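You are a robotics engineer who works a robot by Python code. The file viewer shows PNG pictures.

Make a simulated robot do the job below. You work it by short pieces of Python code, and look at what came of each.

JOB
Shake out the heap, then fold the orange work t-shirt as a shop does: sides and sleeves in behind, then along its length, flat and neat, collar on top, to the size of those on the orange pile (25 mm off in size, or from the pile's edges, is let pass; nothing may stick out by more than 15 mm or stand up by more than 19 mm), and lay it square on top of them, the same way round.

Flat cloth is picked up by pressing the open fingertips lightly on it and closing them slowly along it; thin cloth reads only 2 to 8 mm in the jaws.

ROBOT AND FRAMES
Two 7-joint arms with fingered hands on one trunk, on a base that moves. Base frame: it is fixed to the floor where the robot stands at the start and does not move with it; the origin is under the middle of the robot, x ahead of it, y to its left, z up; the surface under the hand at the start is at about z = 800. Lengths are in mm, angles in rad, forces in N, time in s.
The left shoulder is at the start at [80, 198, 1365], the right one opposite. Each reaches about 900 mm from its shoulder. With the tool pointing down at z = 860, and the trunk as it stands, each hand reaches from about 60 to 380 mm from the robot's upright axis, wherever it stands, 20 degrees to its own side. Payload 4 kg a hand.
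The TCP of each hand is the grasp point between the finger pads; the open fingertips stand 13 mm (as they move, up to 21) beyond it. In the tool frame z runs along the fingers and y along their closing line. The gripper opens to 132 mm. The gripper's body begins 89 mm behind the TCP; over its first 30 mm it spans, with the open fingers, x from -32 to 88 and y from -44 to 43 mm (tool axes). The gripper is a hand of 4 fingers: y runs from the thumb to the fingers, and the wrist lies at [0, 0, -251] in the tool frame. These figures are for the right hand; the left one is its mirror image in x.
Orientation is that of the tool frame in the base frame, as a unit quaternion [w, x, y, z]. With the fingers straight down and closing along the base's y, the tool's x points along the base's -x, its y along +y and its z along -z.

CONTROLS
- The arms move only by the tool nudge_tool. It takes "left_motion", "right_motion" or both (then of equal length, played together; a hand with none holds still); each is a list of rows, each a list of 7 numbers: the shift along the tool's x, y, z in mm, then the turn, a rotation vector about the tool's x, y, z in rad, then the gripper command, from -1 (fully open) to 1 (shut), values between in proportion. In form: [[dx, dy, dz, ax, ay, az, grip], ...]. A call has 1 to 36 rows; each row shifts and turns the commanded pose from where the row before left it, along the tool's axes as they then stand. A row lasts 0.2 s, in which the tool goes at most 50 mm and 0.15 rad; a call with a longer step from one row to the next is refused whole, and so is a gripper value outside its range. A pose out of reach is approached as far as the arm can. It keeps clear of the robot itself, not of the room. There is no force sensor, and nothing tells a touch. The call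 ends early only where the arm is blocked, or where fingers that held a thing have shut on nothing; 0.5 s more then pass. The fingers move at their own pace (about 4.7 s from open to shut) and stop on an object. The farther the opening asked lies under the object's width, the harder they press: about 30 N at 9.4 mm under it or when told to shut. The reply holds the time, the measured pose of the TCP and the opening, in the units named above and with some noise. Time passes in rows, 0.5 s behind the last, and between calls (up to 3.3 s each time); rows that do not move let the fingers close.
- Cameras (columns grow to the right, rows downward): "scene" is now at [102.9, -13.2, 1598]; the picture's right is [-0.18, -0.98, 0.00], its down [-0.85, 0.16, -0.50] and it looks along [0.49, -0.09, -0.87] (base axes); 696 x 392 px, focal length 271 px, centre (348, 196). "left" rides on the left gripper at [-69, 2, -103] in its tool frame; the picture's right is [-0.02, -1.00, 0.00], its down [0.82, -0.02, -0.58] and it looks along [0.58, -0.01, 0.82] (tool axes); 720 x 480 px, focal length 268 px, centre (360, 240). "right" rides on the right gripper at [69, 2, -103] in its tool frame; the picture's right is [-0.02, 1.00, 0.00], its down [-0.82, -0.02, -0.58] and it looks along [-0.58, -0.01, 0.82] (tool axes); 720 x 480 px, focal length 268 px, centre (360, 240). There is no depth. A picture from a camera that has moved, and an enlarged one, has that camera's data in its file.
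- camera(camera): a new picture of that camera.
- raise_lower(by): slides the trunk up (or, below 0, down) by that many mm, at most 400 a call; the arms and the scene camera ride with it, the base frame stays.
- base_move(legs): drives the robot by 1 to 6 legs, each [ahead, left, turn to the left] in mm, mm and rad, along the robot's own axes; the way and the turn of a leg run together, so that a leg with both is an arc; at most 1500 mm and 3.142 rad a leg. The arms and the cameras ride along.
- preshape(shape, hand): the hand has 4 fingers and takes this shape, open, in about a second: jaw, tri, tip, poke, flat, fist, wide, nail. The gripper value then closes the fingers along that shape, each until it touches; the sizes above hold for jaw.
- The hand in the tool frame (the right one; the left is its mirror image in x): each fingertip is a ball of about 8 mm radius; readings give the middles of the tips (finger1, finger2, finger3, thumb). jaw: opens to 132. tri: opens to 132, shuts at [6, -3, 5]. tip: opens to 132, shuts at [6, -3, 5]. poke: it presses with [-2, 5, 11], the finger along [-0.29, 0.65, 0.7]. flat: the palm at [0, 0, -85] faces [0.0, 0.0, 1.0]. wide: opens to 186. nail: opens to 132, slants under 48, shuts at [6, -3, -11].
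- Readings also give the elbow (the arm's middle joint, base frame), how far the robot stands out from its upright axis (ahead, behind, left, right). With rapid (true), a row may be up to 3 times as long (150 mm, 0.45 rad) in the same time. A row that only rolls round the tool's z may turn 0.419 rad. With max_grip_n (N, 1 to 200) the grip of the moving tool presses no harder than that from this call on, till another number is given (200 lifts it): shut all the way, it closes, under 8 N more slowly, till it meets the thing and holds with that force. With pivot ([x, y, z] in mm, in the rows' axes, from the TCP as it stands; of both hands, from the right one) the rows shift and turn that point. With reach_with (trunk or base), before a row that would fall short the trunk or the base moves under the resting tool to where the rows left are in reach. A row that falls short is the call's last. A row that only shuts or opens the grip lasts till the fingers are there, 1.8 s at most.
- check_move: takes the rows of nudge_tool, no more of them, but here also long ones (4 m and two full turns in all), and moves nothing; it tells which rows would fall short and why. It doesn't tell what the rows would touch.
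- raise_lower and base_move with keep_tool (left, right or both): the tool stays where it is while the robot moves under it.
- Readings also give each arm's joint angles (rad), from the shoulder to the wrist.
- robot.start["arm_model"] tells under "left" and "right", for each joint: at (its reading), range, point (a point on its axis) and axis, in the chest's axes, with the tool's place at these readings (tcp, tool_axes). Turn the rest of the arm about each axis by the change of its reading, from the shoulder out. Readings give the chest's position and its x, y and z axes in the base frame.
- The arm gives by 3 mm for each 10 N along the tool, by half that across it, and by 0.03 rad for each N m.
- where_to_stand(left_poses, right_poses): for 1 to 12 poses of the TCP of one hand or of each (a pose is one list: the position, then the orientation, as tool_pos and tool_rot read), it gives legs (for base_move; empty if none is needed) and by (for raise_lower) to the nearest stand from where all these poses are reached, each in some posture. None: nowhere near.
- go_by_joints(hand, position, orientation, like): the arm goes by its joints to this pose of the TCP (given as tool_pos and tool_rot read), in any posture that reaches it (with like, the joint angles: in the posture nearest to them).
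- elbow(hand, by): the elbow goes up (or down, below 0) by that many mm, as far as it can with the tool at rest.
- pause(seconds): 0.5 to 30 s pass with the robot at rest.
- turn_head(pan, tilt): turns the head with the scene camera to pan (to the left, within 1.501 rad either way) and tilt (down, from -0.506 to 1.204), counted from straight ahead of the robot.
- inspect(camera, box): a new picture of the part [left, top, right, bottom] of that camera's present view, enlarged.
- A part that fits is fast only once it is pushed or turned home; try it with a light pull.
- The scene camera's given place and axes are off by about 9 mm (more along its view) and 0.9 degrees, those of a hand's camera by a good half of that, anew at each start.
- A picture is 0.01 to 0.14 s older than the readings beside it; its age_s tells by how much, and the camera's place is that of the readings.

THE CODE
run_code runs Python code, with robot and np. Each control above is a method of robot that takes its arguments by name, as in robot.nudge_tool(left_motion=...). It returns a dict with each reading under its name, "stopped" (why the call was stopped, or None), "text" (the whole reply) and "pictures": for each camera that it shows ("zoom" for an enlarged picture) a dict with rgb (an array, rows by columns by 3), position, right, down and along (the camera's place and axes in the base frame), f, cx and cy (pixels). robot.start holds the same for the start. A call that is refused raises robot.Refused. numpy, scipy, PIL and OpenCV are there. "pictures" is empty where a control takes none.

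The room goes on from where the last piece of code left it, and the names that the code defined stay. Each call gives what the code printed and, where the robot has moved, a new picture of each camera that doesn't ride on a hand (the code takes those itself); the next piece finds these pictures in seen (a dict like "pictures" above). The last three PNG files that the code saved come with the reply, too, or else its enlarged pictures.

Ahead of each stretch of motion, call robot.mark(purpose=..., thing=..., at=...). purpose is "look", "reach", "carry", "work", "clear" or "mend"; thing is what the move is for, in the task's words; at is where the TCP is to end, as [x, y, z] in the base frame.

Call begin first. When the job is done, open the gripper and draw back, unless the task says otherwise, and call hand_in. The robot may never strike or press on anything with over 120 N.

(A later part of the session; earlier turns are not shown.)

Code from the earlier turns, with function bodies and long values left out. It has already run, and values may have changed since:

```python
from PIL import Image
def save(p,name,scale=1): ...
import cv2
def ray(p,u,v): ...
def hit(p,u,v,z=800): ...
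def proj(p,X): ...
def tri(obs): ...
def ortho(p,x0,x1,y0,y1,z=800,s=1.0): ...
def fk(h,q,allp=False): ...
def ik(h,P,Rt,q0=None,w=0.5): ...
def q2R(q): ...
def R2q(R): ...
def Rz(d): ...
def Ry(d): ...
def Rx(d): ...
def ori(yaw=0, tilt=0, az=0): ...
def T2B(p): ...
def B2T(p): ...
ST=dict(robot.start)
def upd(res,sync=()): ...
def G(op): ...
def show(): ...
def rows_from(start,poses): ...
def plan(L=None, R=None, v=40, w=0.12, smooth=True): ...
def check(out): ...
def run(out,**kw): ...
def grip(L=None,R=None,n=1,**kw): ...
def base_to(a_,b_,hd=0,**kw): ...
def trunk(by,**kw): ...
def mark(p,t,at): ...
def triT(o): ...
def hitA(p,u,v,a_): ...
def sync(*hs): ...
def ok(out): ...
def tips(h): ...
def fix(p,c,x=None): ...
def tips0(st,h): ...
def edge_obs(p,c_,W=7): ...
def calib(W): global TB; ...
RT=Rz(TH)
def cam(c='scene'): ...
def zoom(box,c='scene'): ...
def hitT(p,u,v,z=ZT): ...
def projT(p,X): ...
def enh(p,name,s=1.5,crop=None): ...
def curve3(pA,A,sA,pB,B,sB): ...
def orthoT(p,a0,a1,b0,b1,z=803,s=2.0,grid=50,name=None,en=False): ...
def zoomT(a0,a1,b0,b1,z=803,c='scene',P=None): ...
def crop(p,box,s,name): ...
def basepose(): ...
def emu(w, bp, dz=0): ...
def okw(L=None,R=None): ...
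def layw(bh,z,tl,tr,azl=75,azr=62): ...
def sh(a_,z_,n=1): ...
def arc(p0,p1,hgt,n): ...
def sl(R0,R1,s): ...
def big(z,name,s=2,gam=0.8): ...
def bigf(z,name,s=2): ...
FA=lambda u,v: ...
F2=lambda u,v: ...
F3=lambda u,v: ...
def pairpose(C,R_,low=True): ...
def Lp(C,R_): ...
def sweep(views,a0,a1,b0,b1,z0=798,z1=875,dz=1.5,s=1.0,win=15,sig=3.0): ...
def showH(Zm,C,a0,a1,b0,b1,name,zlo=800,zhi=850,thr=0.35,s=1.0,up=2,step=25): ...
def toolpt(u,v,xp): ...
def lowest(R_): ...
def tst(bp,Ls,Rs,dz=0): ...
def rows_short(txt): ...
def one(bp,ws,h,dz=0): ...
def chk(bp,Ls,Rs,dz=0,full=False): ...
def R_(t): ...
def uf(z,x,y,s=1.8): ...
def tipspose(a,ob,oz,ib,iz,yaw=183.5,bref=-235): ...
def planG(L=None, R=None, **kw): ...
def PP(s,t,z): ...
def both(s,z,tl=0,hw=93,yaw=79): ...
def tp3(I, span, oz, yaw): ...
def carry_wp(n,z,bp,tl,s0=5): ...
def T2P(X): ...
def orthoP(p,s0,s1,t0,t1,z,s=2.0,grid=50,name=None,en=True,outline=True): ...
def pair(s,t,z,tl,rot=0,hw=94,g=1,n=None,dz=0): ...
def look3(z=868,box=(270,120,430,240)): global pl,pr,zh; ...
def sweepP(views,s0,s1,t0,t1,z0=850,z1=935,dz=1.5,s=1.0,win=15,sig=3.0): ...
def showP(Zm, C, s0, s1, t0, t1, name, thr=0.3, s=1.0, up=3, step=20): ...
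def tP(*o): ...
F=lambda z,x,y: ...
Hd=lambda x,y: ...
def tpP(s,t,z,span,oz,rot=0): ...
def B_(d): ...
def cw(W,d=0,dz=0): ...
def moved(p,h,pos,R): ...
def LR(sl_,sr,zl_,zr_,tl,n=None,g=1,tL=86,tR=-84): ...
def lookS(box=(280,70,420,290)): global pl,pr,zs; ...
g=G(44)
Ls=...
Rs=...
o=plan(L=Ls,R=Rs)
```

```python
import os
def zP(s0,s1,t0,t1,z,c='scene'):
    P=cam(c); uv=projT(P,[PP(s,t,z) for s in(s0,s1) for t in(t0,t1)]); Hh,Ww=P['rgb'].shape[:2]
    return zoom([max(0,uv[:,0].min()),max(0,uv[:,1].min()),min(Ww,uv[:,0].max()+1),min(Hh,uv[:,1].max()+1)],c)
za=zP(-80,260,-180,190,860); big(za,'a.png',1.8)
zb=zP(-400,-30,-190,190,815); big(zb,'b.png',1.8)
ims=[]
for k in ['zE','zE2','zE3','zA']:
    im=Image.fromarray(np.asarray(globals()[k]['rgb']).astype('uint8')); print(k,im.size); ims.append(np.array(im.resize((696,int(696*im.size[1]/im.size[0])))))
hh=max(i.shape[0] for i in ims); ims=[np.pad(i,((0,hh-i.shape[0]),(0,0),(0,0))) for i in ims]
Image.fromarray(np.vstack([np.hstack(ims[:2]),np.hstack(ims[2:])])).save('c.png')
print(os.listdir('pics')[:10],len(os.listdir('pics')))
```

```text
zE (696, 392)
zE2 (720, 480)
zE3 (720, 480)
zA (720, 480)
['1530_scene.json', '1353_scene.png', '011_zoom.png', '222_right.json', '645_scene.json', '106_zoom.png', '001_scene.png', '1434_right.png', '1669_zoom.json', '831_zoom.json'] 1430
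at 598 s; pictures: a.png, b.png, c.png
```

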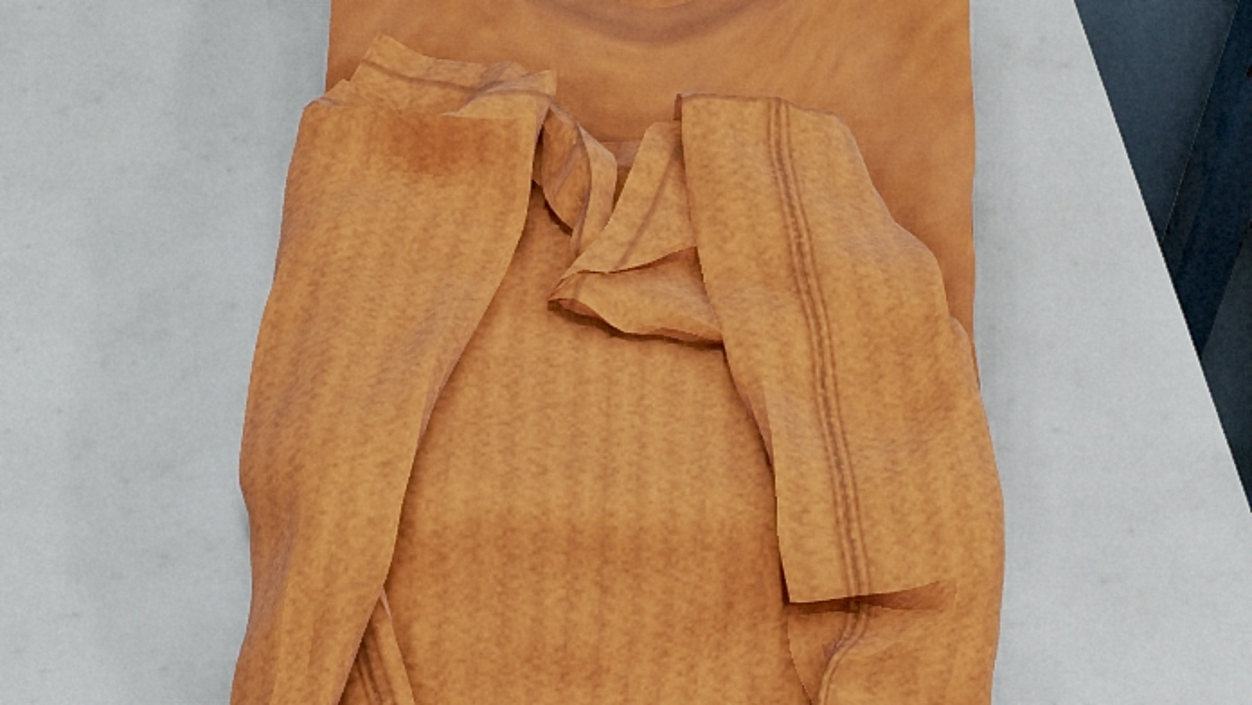

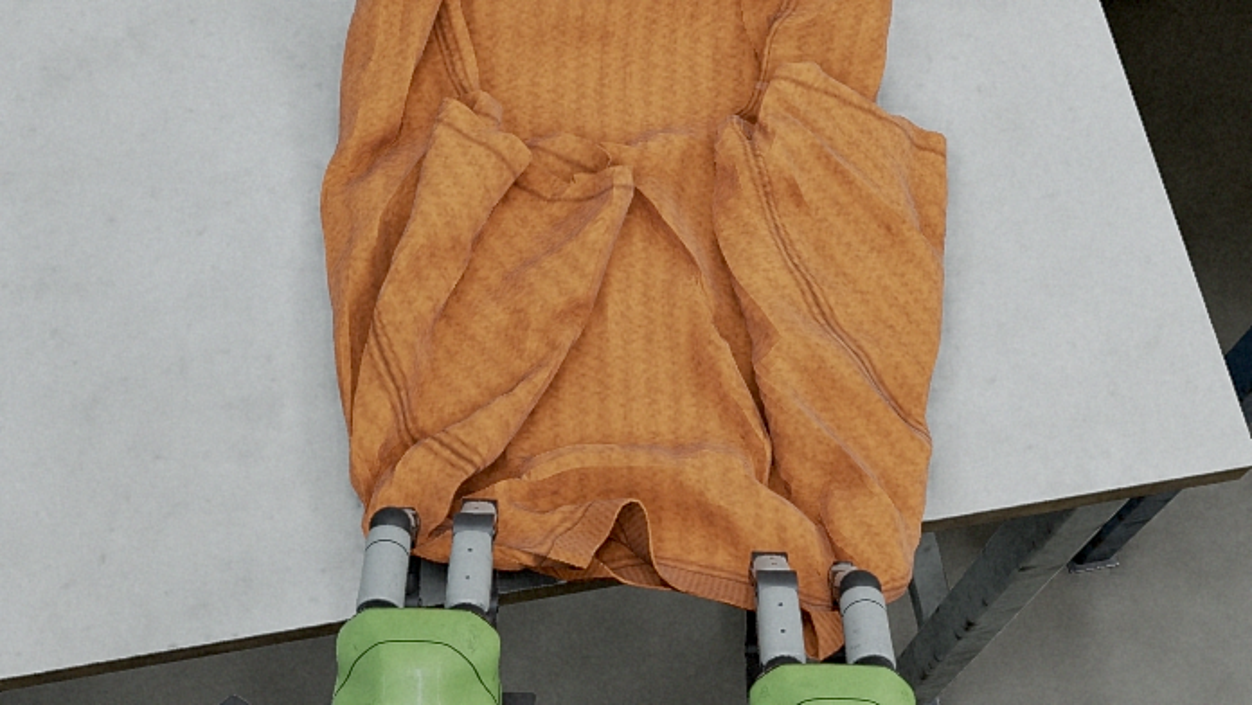

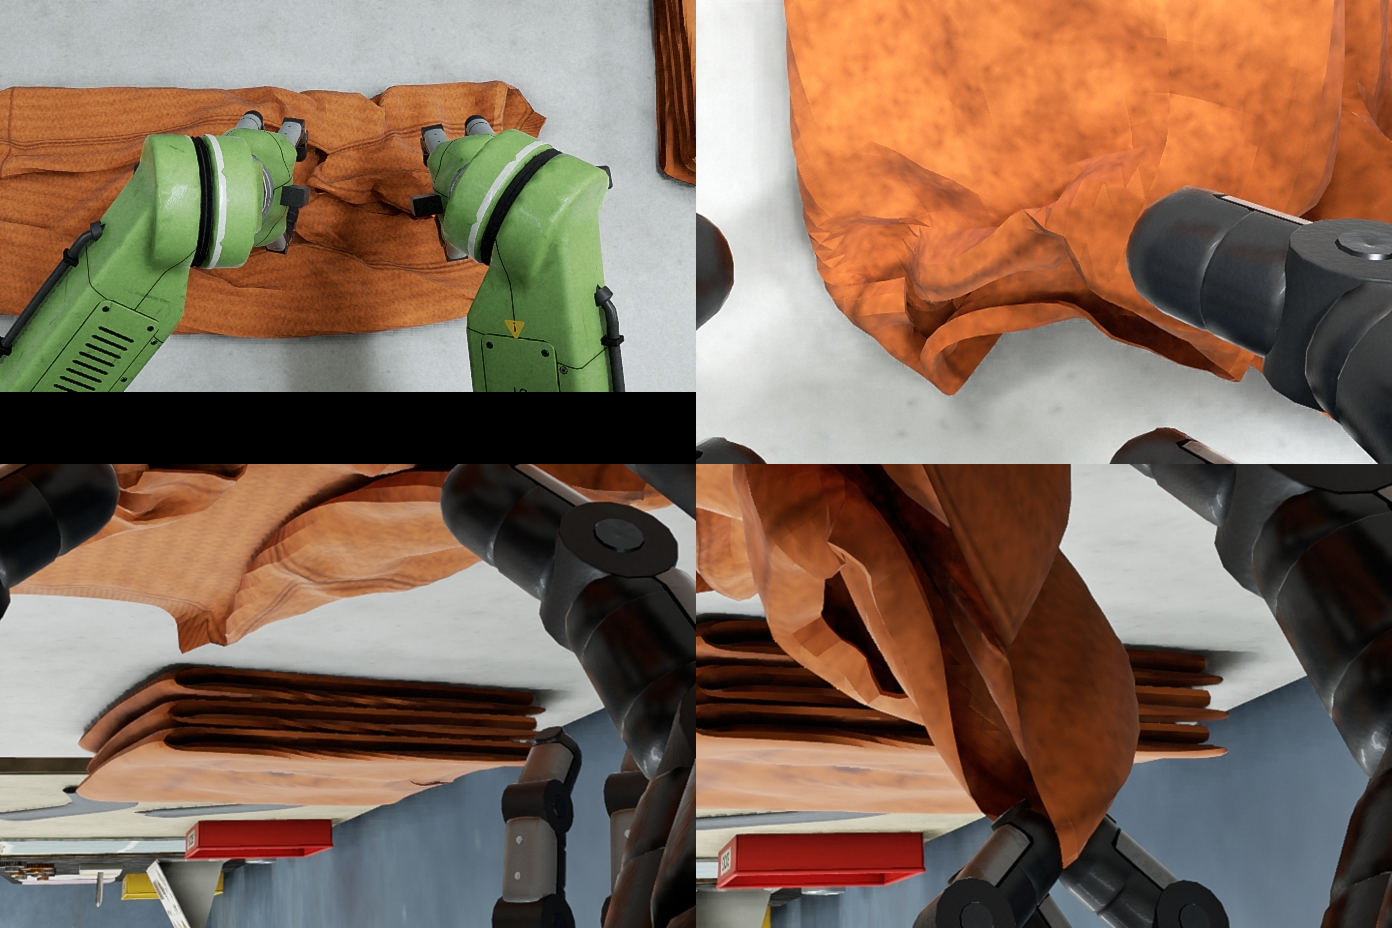

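```python
fs=sorted([f for f in os.listdir('pics') if f.endswith('_scene.png')],key=lambda f:int(f.split('_')[0]))
print(len(fs))
sel=fs[::max(1,len(fs)//60)][:64]
tiles=[]
for f in sel:
    im=np.array(Image.open('pics/'+f).convert('RGB').crop((148,40,548,340)).resize((240,180)))
    cv2.putText(im,f.split('_')[0],(3,14),0,.5,(255,255,0),1); tiles.append(im)
while len(tiles)%8: tiles.append(np.zeros_like(tiles[0]))
rows=[np.hstack(tiles[i:i+8]) for i in range(0,len(tiles),8)]
Image.fromarray(np.vstack(rows[:4])).save('a.png'); Image.fromarray(np.vstack(rows[4:])).save('b.png')
```

```text
276
at 598 s; pictures: a.png, b.png
```

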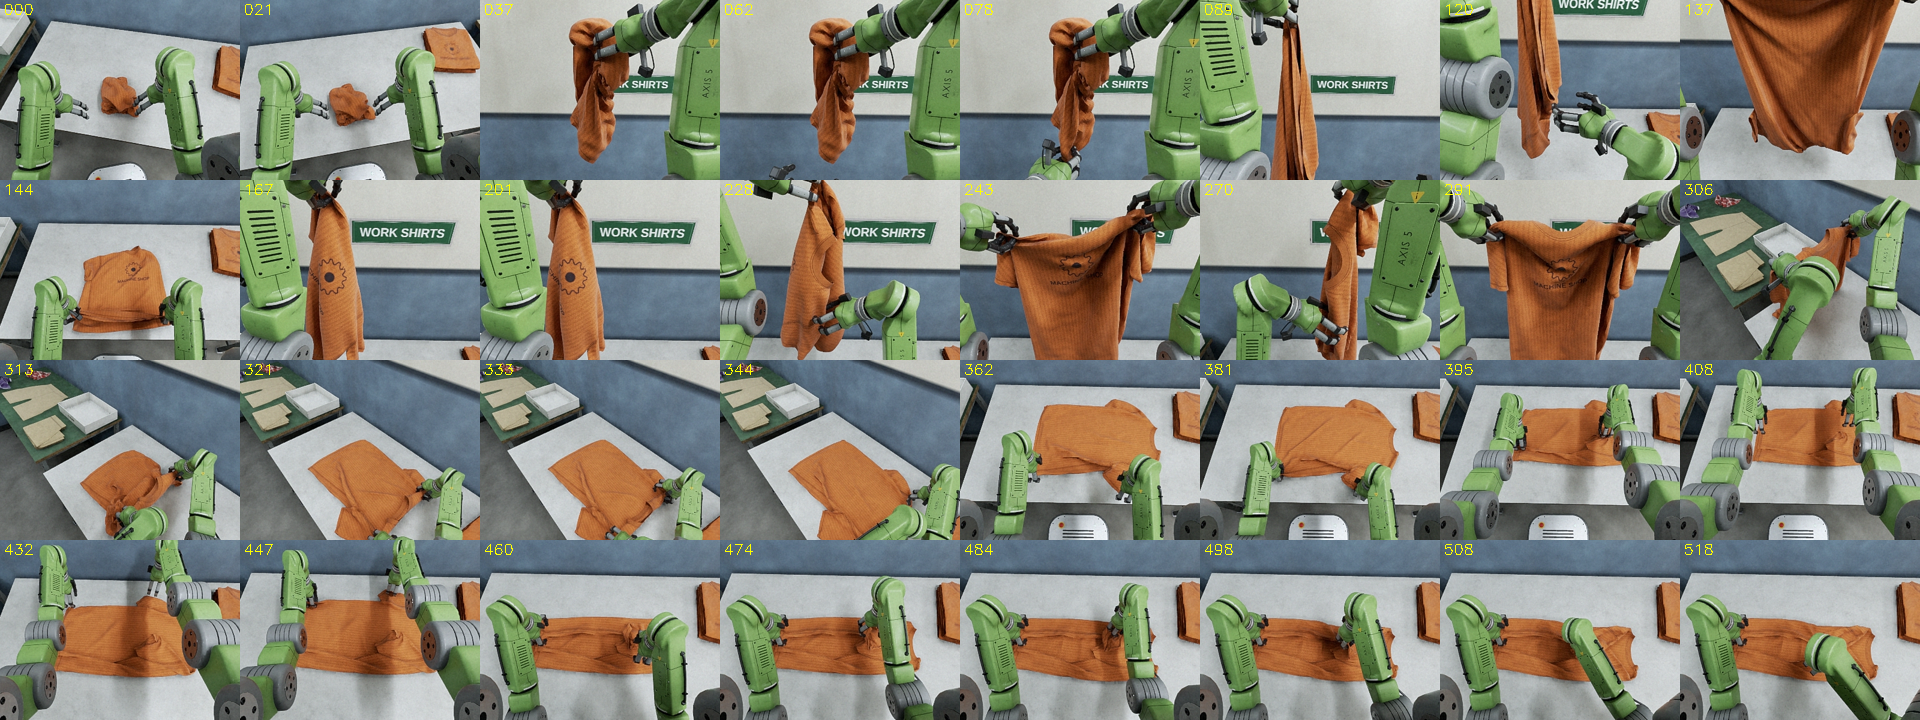

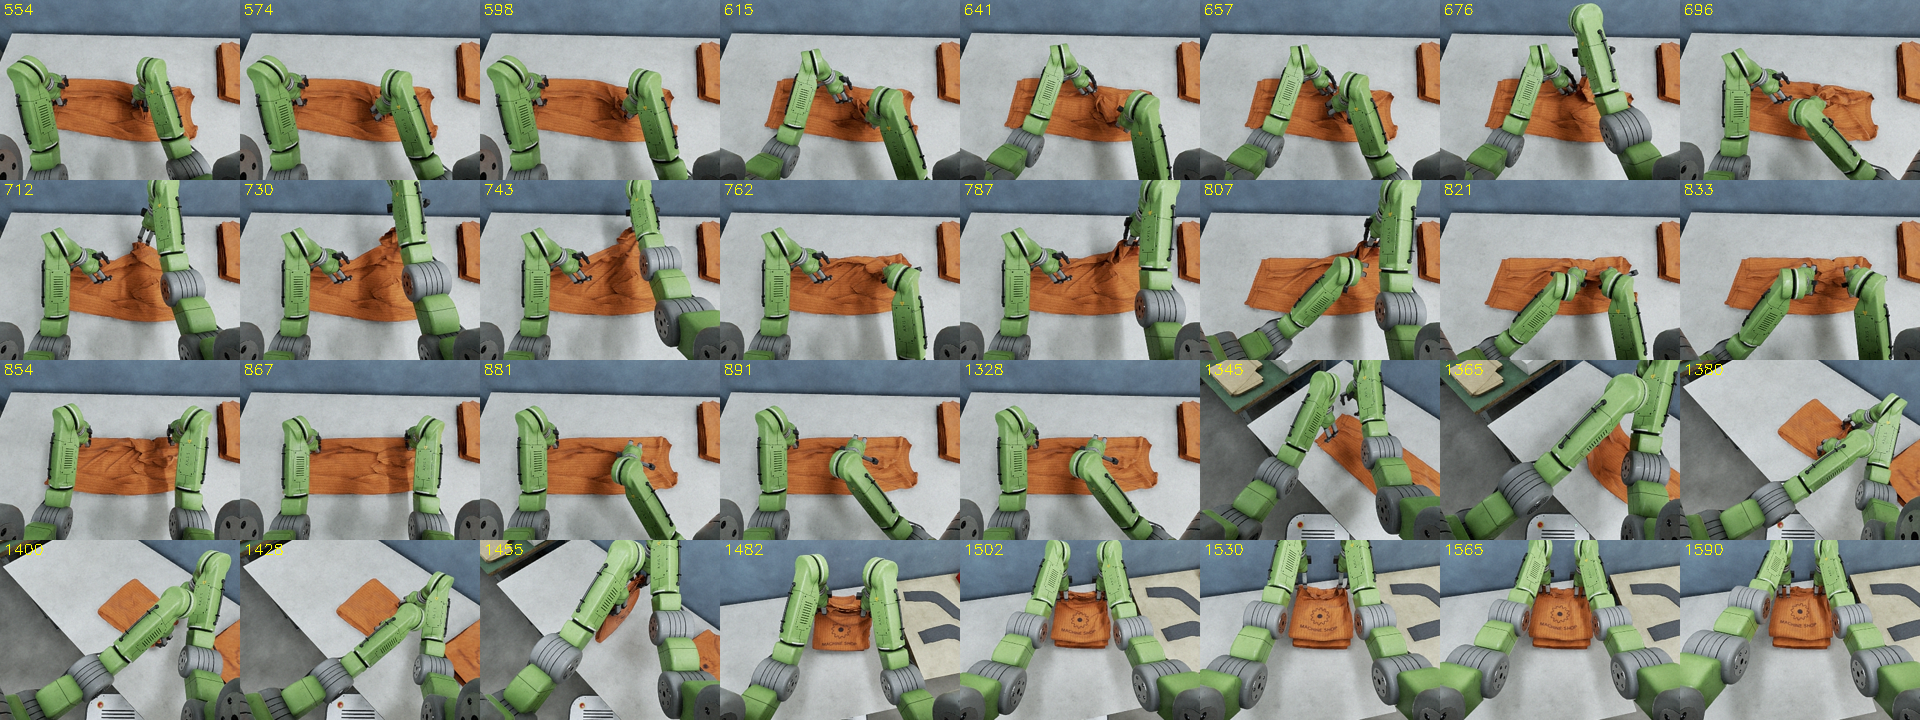

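```python
import json
fz=sorted([f for f in os.listdir('pics') if f.endswith('.png')],key=lambda f:int(f.split('_')[0]))
def loadp(n,c='scene'):
    d=json.load(open('pics/'+n+'.json')); p={k:(np.array(v) if isinstance(v,list) else v) for k,v in d.items()}; p['rgb']=np.array(Image.open('pics/'+n+'.png').convert('RGB')); return fix(p,c)
orthoT(loadp('370_zoom'),280,1040,-420,520,803,1.3,name='a.png',en=True)
orthoT(loadp('396_zoom'),280,1040,-420,520,803,1.3,name='b.png',en=True)
orthoT(loadp('887_zoom'),380,900,-420,520,808,1.3,name='c.png',en=True)
```

```text
at 598 s; pictures: a.png, b.png, c.png
```

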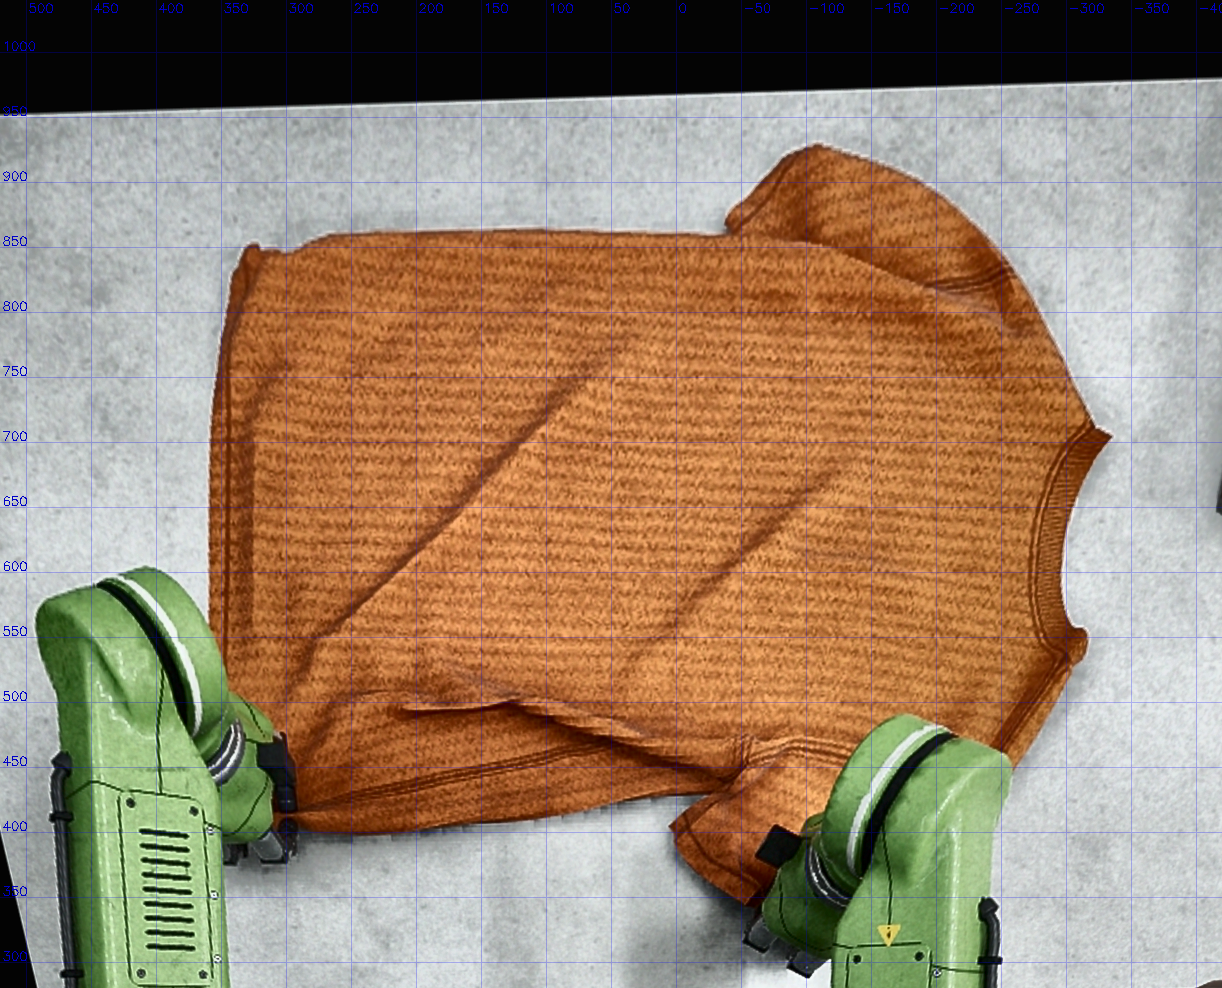

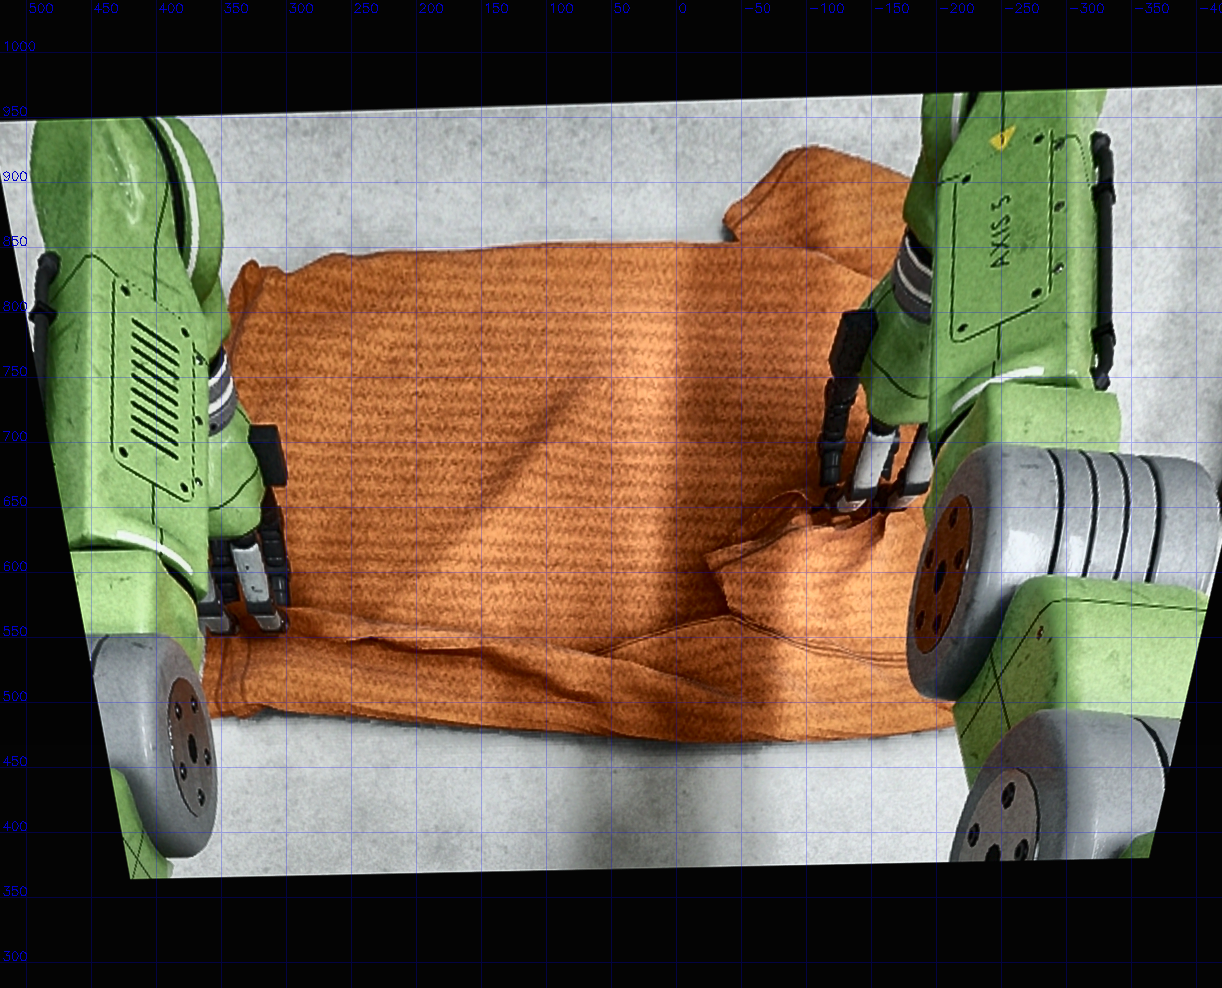

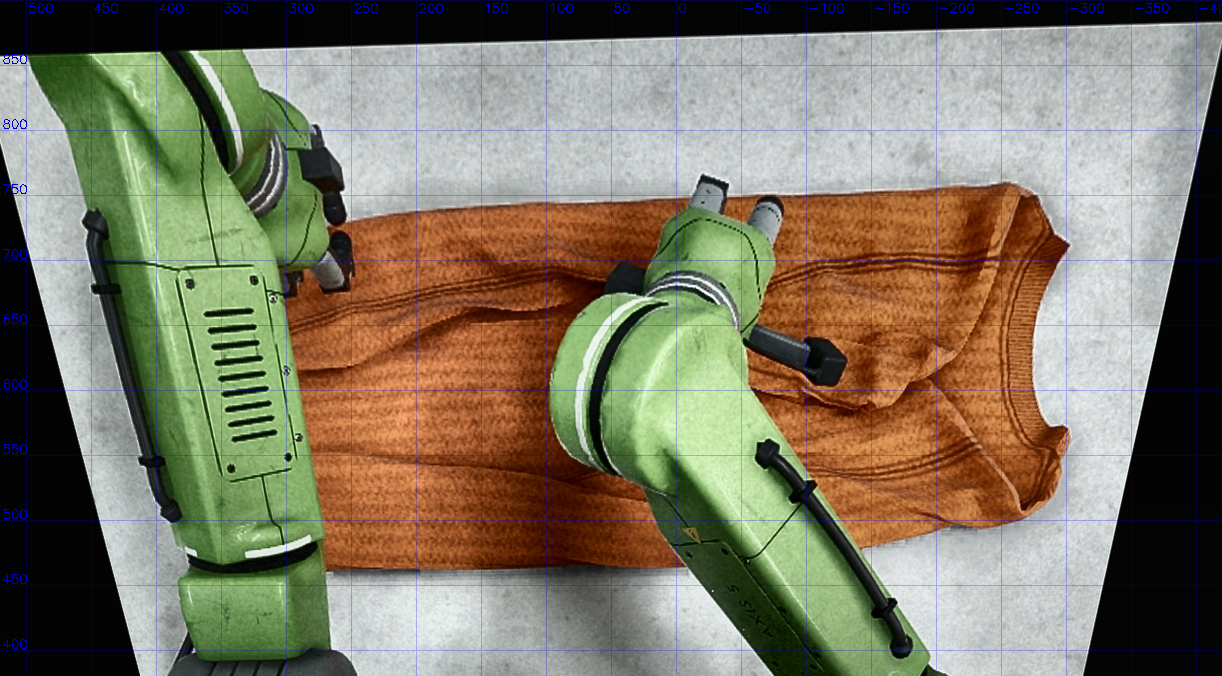

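```python
for h in o:
    print(h,len(o[h]))
    for x in o[h][::2]: print('  ',T2P(B2T(x[0])).round(0),(RT.T@x[1])[:,2].round(2),round(x[2],2))
print(ok(o))
```

```text
left 19
   [-338.   86.  830.] [ 0.77 -0.15 -0.62] 0.33
   [-339.   86.  830.] [ 0.77 -0.15 -0.62] 0.33
   [-340.   86.  831.] [ 0.77 -0.15 -0.62] 0.33
   [-358.   86.  833.] [ 0.77 -0.15 -0.62] 0.33
   [-388.   86.  845.] [ 0.75 -0.15 -0.64] 0.33
   [-378.   89.  899.] [ 0.63 -0.12 -0.77] 0.33
   [-341.   90.  949.] [ 0.53 -0.09 -0.85] 0.33
   [-284.   90.  986.] [ 0.44 -0.05 -0.89] 0.33
   [-227.   90. 1023.] [ 0.35 -0.04 -0.94] 0.33
   [-170.   90. 1060.] [ 0.25 -0.05 -0.97] 0.33
right 19
   [-358.  -84.  832.] [ 0.77 -0.15 -0.62] 1
   [-358.  -84.  832.] [ 0.77 -0.15 -0.62] 1
   [-358.  -84.  832.] [ 0.77 -0.15 -0.62] 1
   [-358.  -84.  832.] [ 0.77 -0.15 -0.62] 1
   [-358.  -84.  832.] [ 0.77 -0.15 -0.62] 1
   [-356.  -84.  833.] [ 0.64 -0.12 -0.76] 1
   [-354.  -84.  835.] [ 0.5  -0.1  -0.86] 1
   [-353.  -84.  836.] [ 0.37 -0.07 -0.93] 1
   [-351.  -84.  837.] [ 0.23 -0.04 -0.97] 1
   [-350.  -84.  838.] [ 0.09 -0.02 -1.  ] 1
(True, '')
at 598 s; pictures: scene
```

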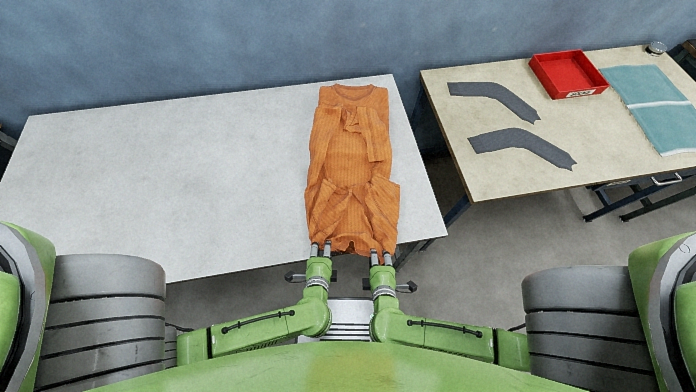

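```python
mark('mend','orange work t-shirt: let go of the left shoulder, to free the tucked hem corner',PP(-170,90,1060))
run(o); show()
lookS()
```

```text
t 603.0 stopped None base T [ -29.29 -417.28] hdg -10.8 chest z 1429.4
left T [ 460.96 -433.77 1060.5 ] cmd [ 461.8  -434.72 1060.  ] z [ 0.26 -0.05 -0.96] y [-0.75 -0.64 -0.17] open 44.8 q [-0.347, -0.302, 0.984, 1.487, 2.082, 2.473, 0.22] elb [ 160.75 -282.71 1162.  ]
right T [ 251.9  -571.52  838.3 ] cmd [ 251.9  -571.17  838.  ] z [ 0.08 -0.02 -1.  ] y [-0.98  0.19 -0.08] open 0.0 q [-0.466, -0.56, 0.396, 1.765, 2.51, 1.859, -0.12] elb [ -62.04 -650.29 1116.  ]
at 603 s; pictures: scene, h.png, z.png, o.png
```

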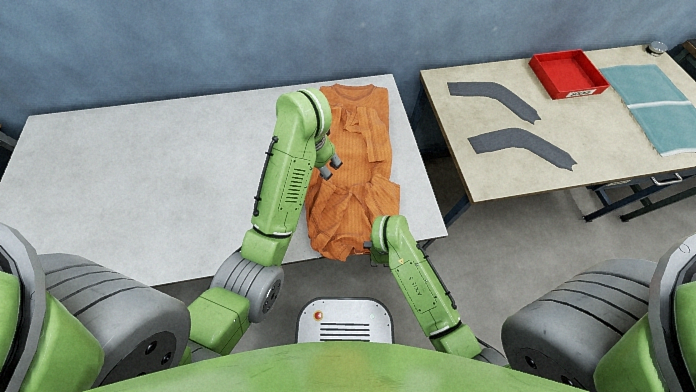

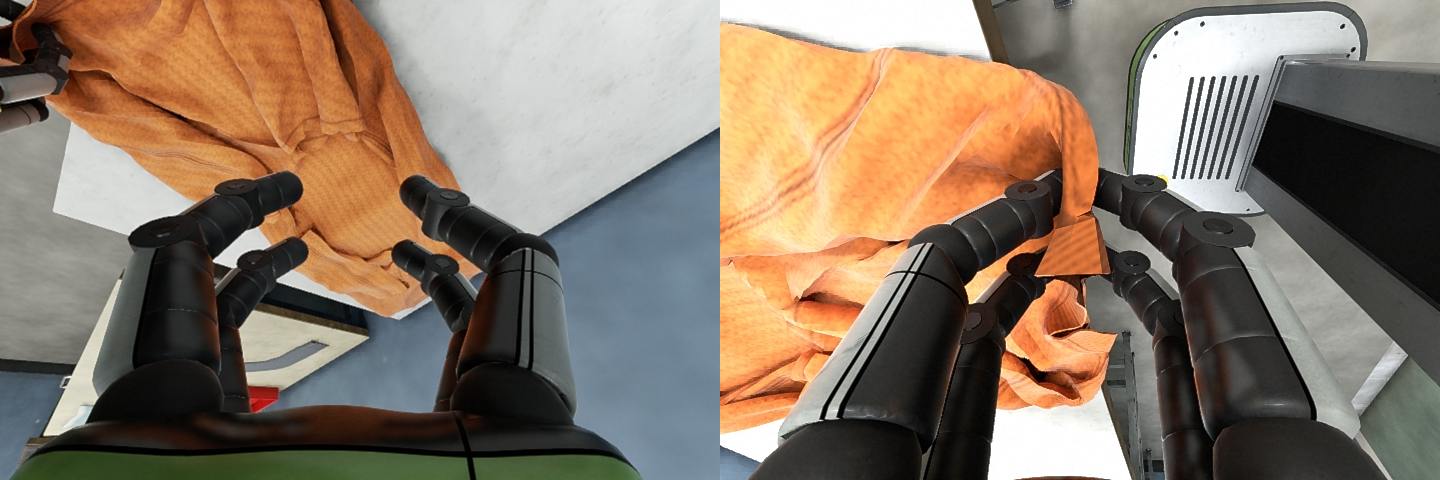

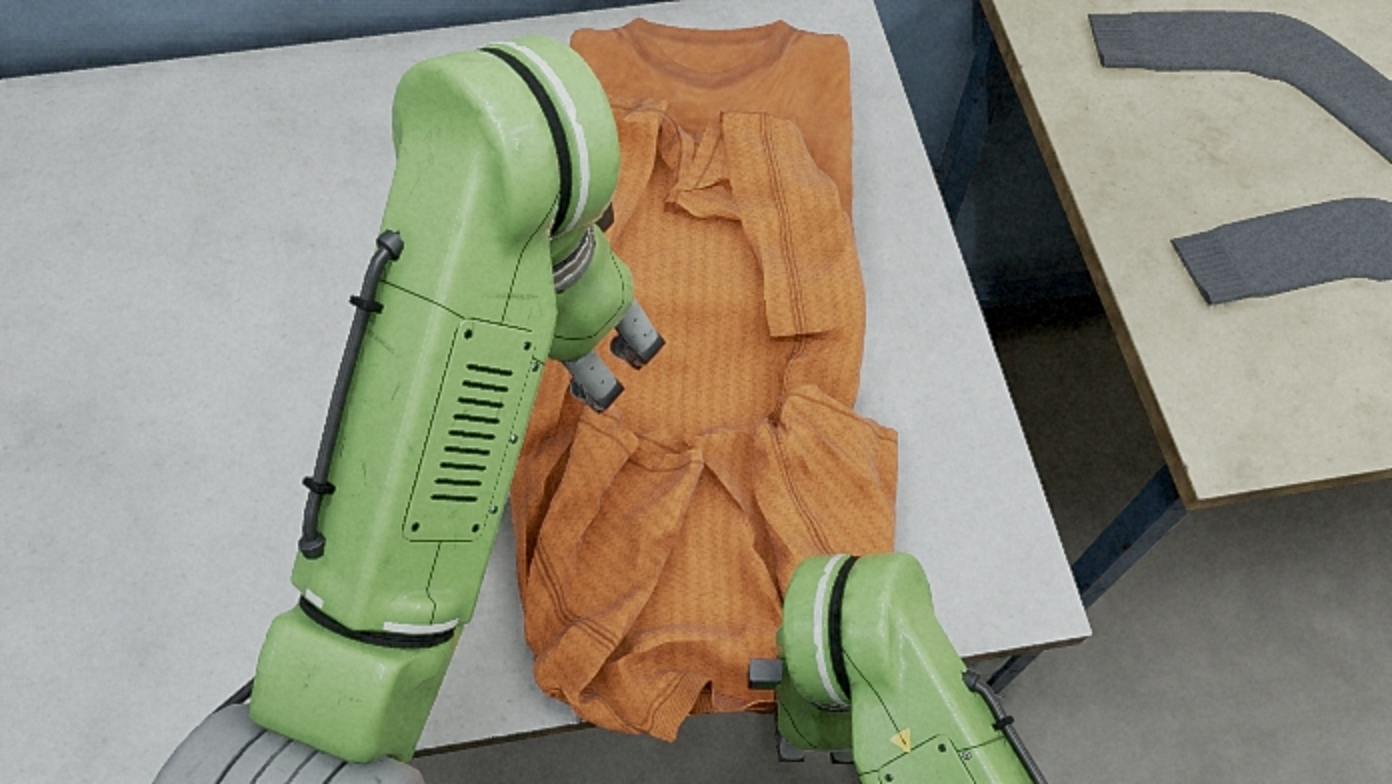

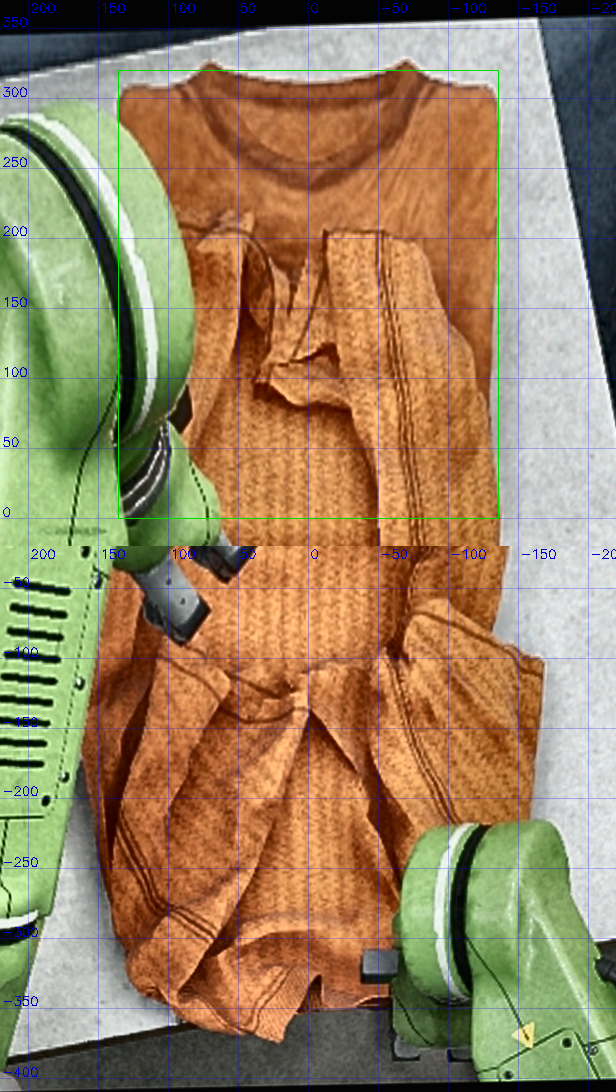

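```python
bpn=basepose(); print(bpn)
Ls=[(PP(112,15,930),ori(165,15,-11)),(PP(112,15,880),ori(165,15,-11)),(PP(200,-20,915),ori(130,20,-11)),(PP(290,-85,880),ori(79,35,-11))]
Rs=[(PP(-350,-84,838),ori(79,5,-11)),(PP(-350,-84,838),ori(79,5,-11)),(PP(-330,-84,830),ori(79,5,-11)),(PP(-305,-84,825),ori(79,5,-11))]
for d in (200,230,260):
    for dz in (0,-50,-100,-150):
        print(d,dz,chk(B_(d),Ls,Rs,dz))
```

```text
[ -29.29 -417.28  -10.79]
200 0 L[4|the arm is stretched|59,0.47] 
200 -50 L[4|the arm is stretched|25,0.19] 
200 -100 ok
200 -150 ok
230 0 L[4|the arm is stretched|26,0.21] 
230 -50 ok
230 -100 ok
230 -150 ok
260 0 R[1, 2, 3, 4|joint 1|28,0.00] 
260 -50 R[1, 2, 3, 4|joint 1|29,0.00] 
260 -100 R[1, 2, 3|joint 1|30,0.00] 
260 -150 R[1, 2, 3|joint 1|32,0.00]
at 603 s; pictures: scene
```

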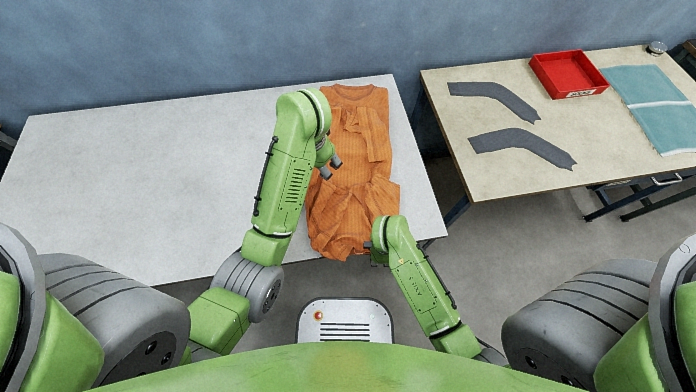

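```python
mark('mend','orange work t-shirt: tucked hem corner',PP(50,90,960))
r=trunk(-100,keep_tool='right'); print(r['text'][:300]); show()
if not r['stopped']:
    r=base_to(*B_(220),keep_tool='right'); print(r['text'][:200]); show()
print(T2P(B2T(ST['left_tool_pos'])),T2P(B2T(ST['right_tool_pos'])))
```

```text
time: 605.6
left_tool_pos: [292.1, -563.0, 960.1]
left_tool_rot: [-0.011, 0.813, -0.566, 0.133]
left_opening: 44.8
left_shape: jaw
left_fingertips: [[-17.7, 30.0, 4.7], [18.1, 29.8, 4.7], [18.2, -30.6, 5.3], [-18.2, -29.7, 4.8]]
left_joint angles: [-0.347, -0.272, 0.911, 1.522, 2.096, 2.456, 0.234]

t 605.6 stopped None base T [ -29.29 -417.28] hdg -10.8 chest z 1338.5
left T [ 462.14 -434.41  960.1 ] cmd [ 462.14 -434.41  960.1 ] z [ 0.26 -0.05 -0.96] y [-0.75 -0.64 -0.17] open 44.8 q [-0.347, -0.272, 0.911, 1.522, 2.096, 2.456, 0.234] elb [ 160.75 -282.71 1063.  ]
right T [ 251.93 -571.62  837.1 ] cmd [ 251.93 -571.62  837.1 ] z [ 0.08 -0.02 -1.  ] y [-0.98  0.19 -0.08] open 0.0 q [-0.463, -0.613, 0.513, 1.977, 2.281, 2.269, -0.365] elb [ -59.21 -649.3  1030.  ]
time: 610.4
left_tool_pos: [479.5, -672.5, 959.8]
left_tool_rot: [-0.011, 0.813, -0.566, 0.133]
left_opening: 44.8
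left_shape: jaw
left_fingertips: [[-17.7, 30.0, 4.7], [18.1, 29.8, 4.7], [18.2, -30.6
t 610.4 stopped None base T [ 186.48 -457.67] hdg -11.0 chest z 1337.5
left T [ 675.24 -475.64  959.8 ] cmd [ 675.24 -475.64  959.8 ] z [ 0.26 -0.05 -0.96] y [-0.75 -0.64 -0.17] open 44.8 q [-0.349, -0.274, 0.913, 1.524, 2.091, 2.461, 0.229] elb [ 373.3  -323.59 1063.  ]
right T [ 250.06 -571.42  837.4 ] cmd [ 250.06 -571.42  837.4 ] z [ 0.08 -0.02 -1.  ] y [-0.98  0.19 -0.08] open 0.0 q [-1.758, -0.902, 0.26, 2.367, 2.3, 2.168, 0.991] elb [ 228.9  -872.44 1077.  ]
[ 47.33  90.56 959.8 ] [-351.76  -84.6   837.4 ]
at 611 s; pictures: scene
```

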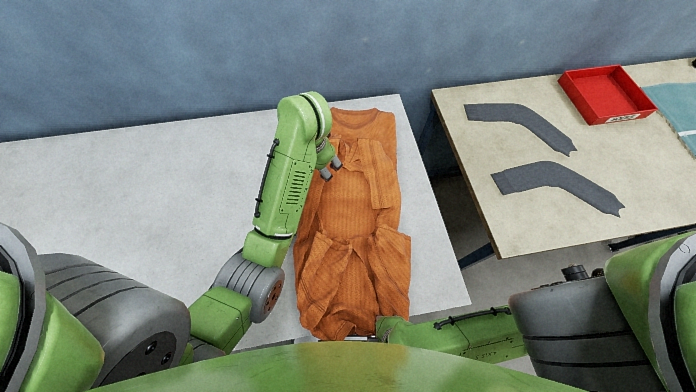

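```python
pl=cam('left'); bigf(pl,'l.png',1.8)
zh=zP(0,260,-150,120,865); big(zh,'z.png',1.8)
Image.fromarray(np.hstack([orthoP(q,0,280,-160,160,872,2.2) for q in (pl,zh)])).save('o.png')
```

```text
at 611 s; pictures: l.png, z.png, o.png
```

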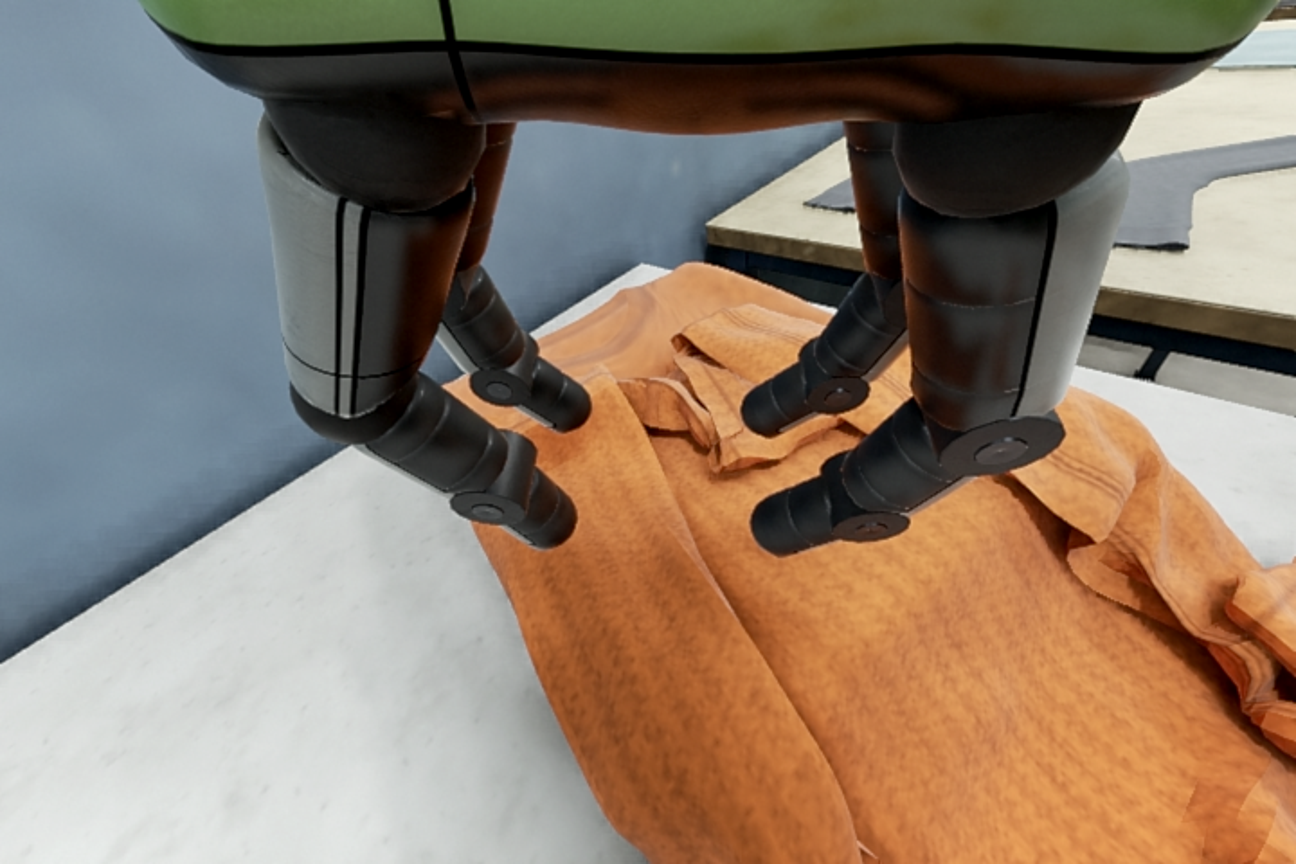

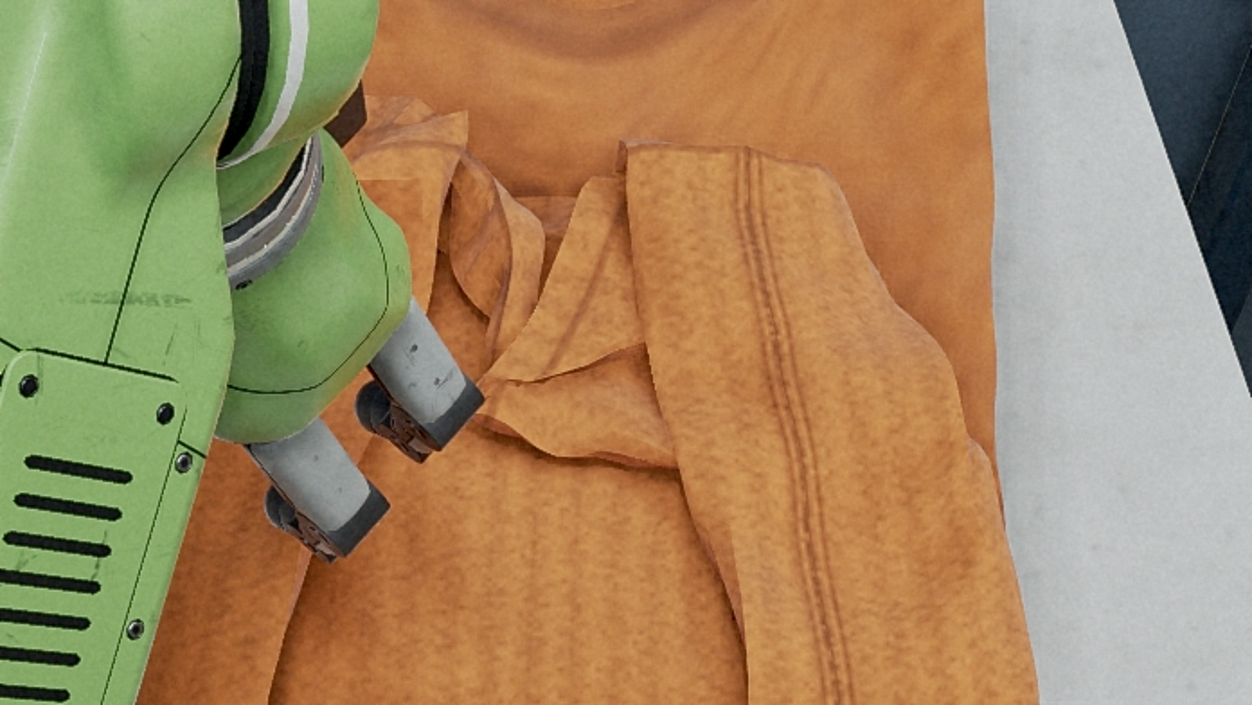

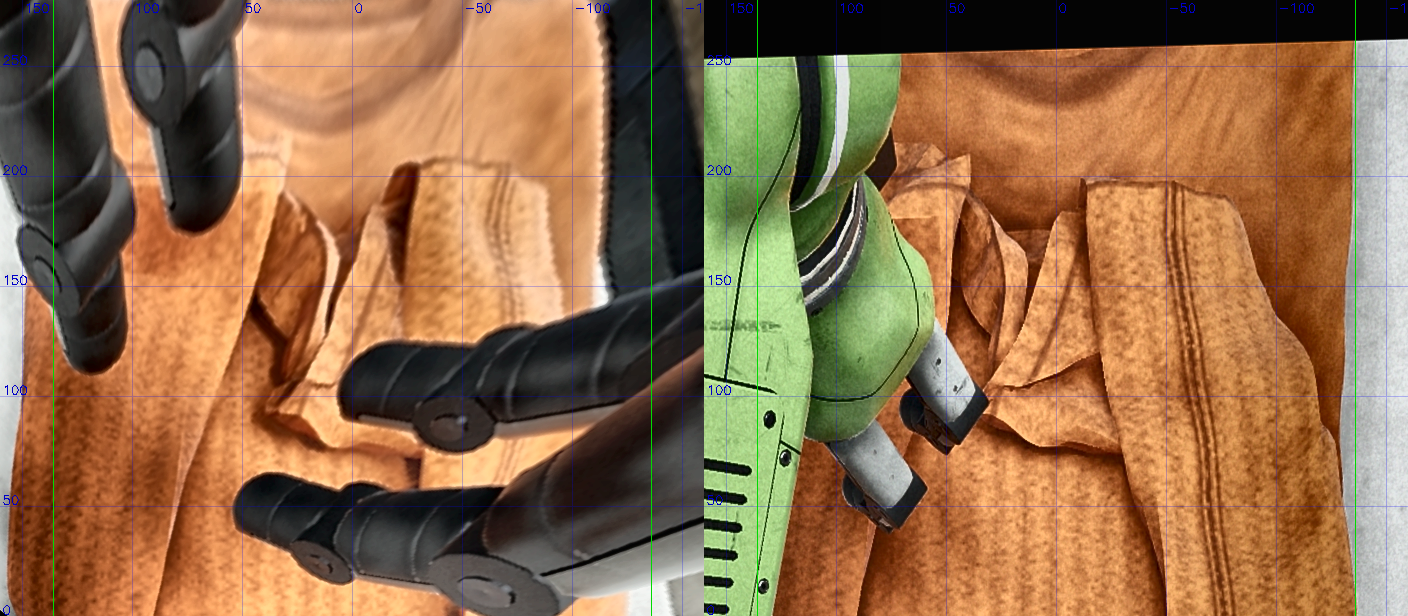

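```python
zl=zoom([220,170,400,290],'left'); bigf(zl,'l.png',1.8)
Zm,C=sweepP([pl,zh,za],20,240,-110,110,850,900,1.0)
showP(Zm,C,20,240,-110,110,'o.png',up=4,step=15)
```

```text
at 611 s; pictures: l.png, o.png
```

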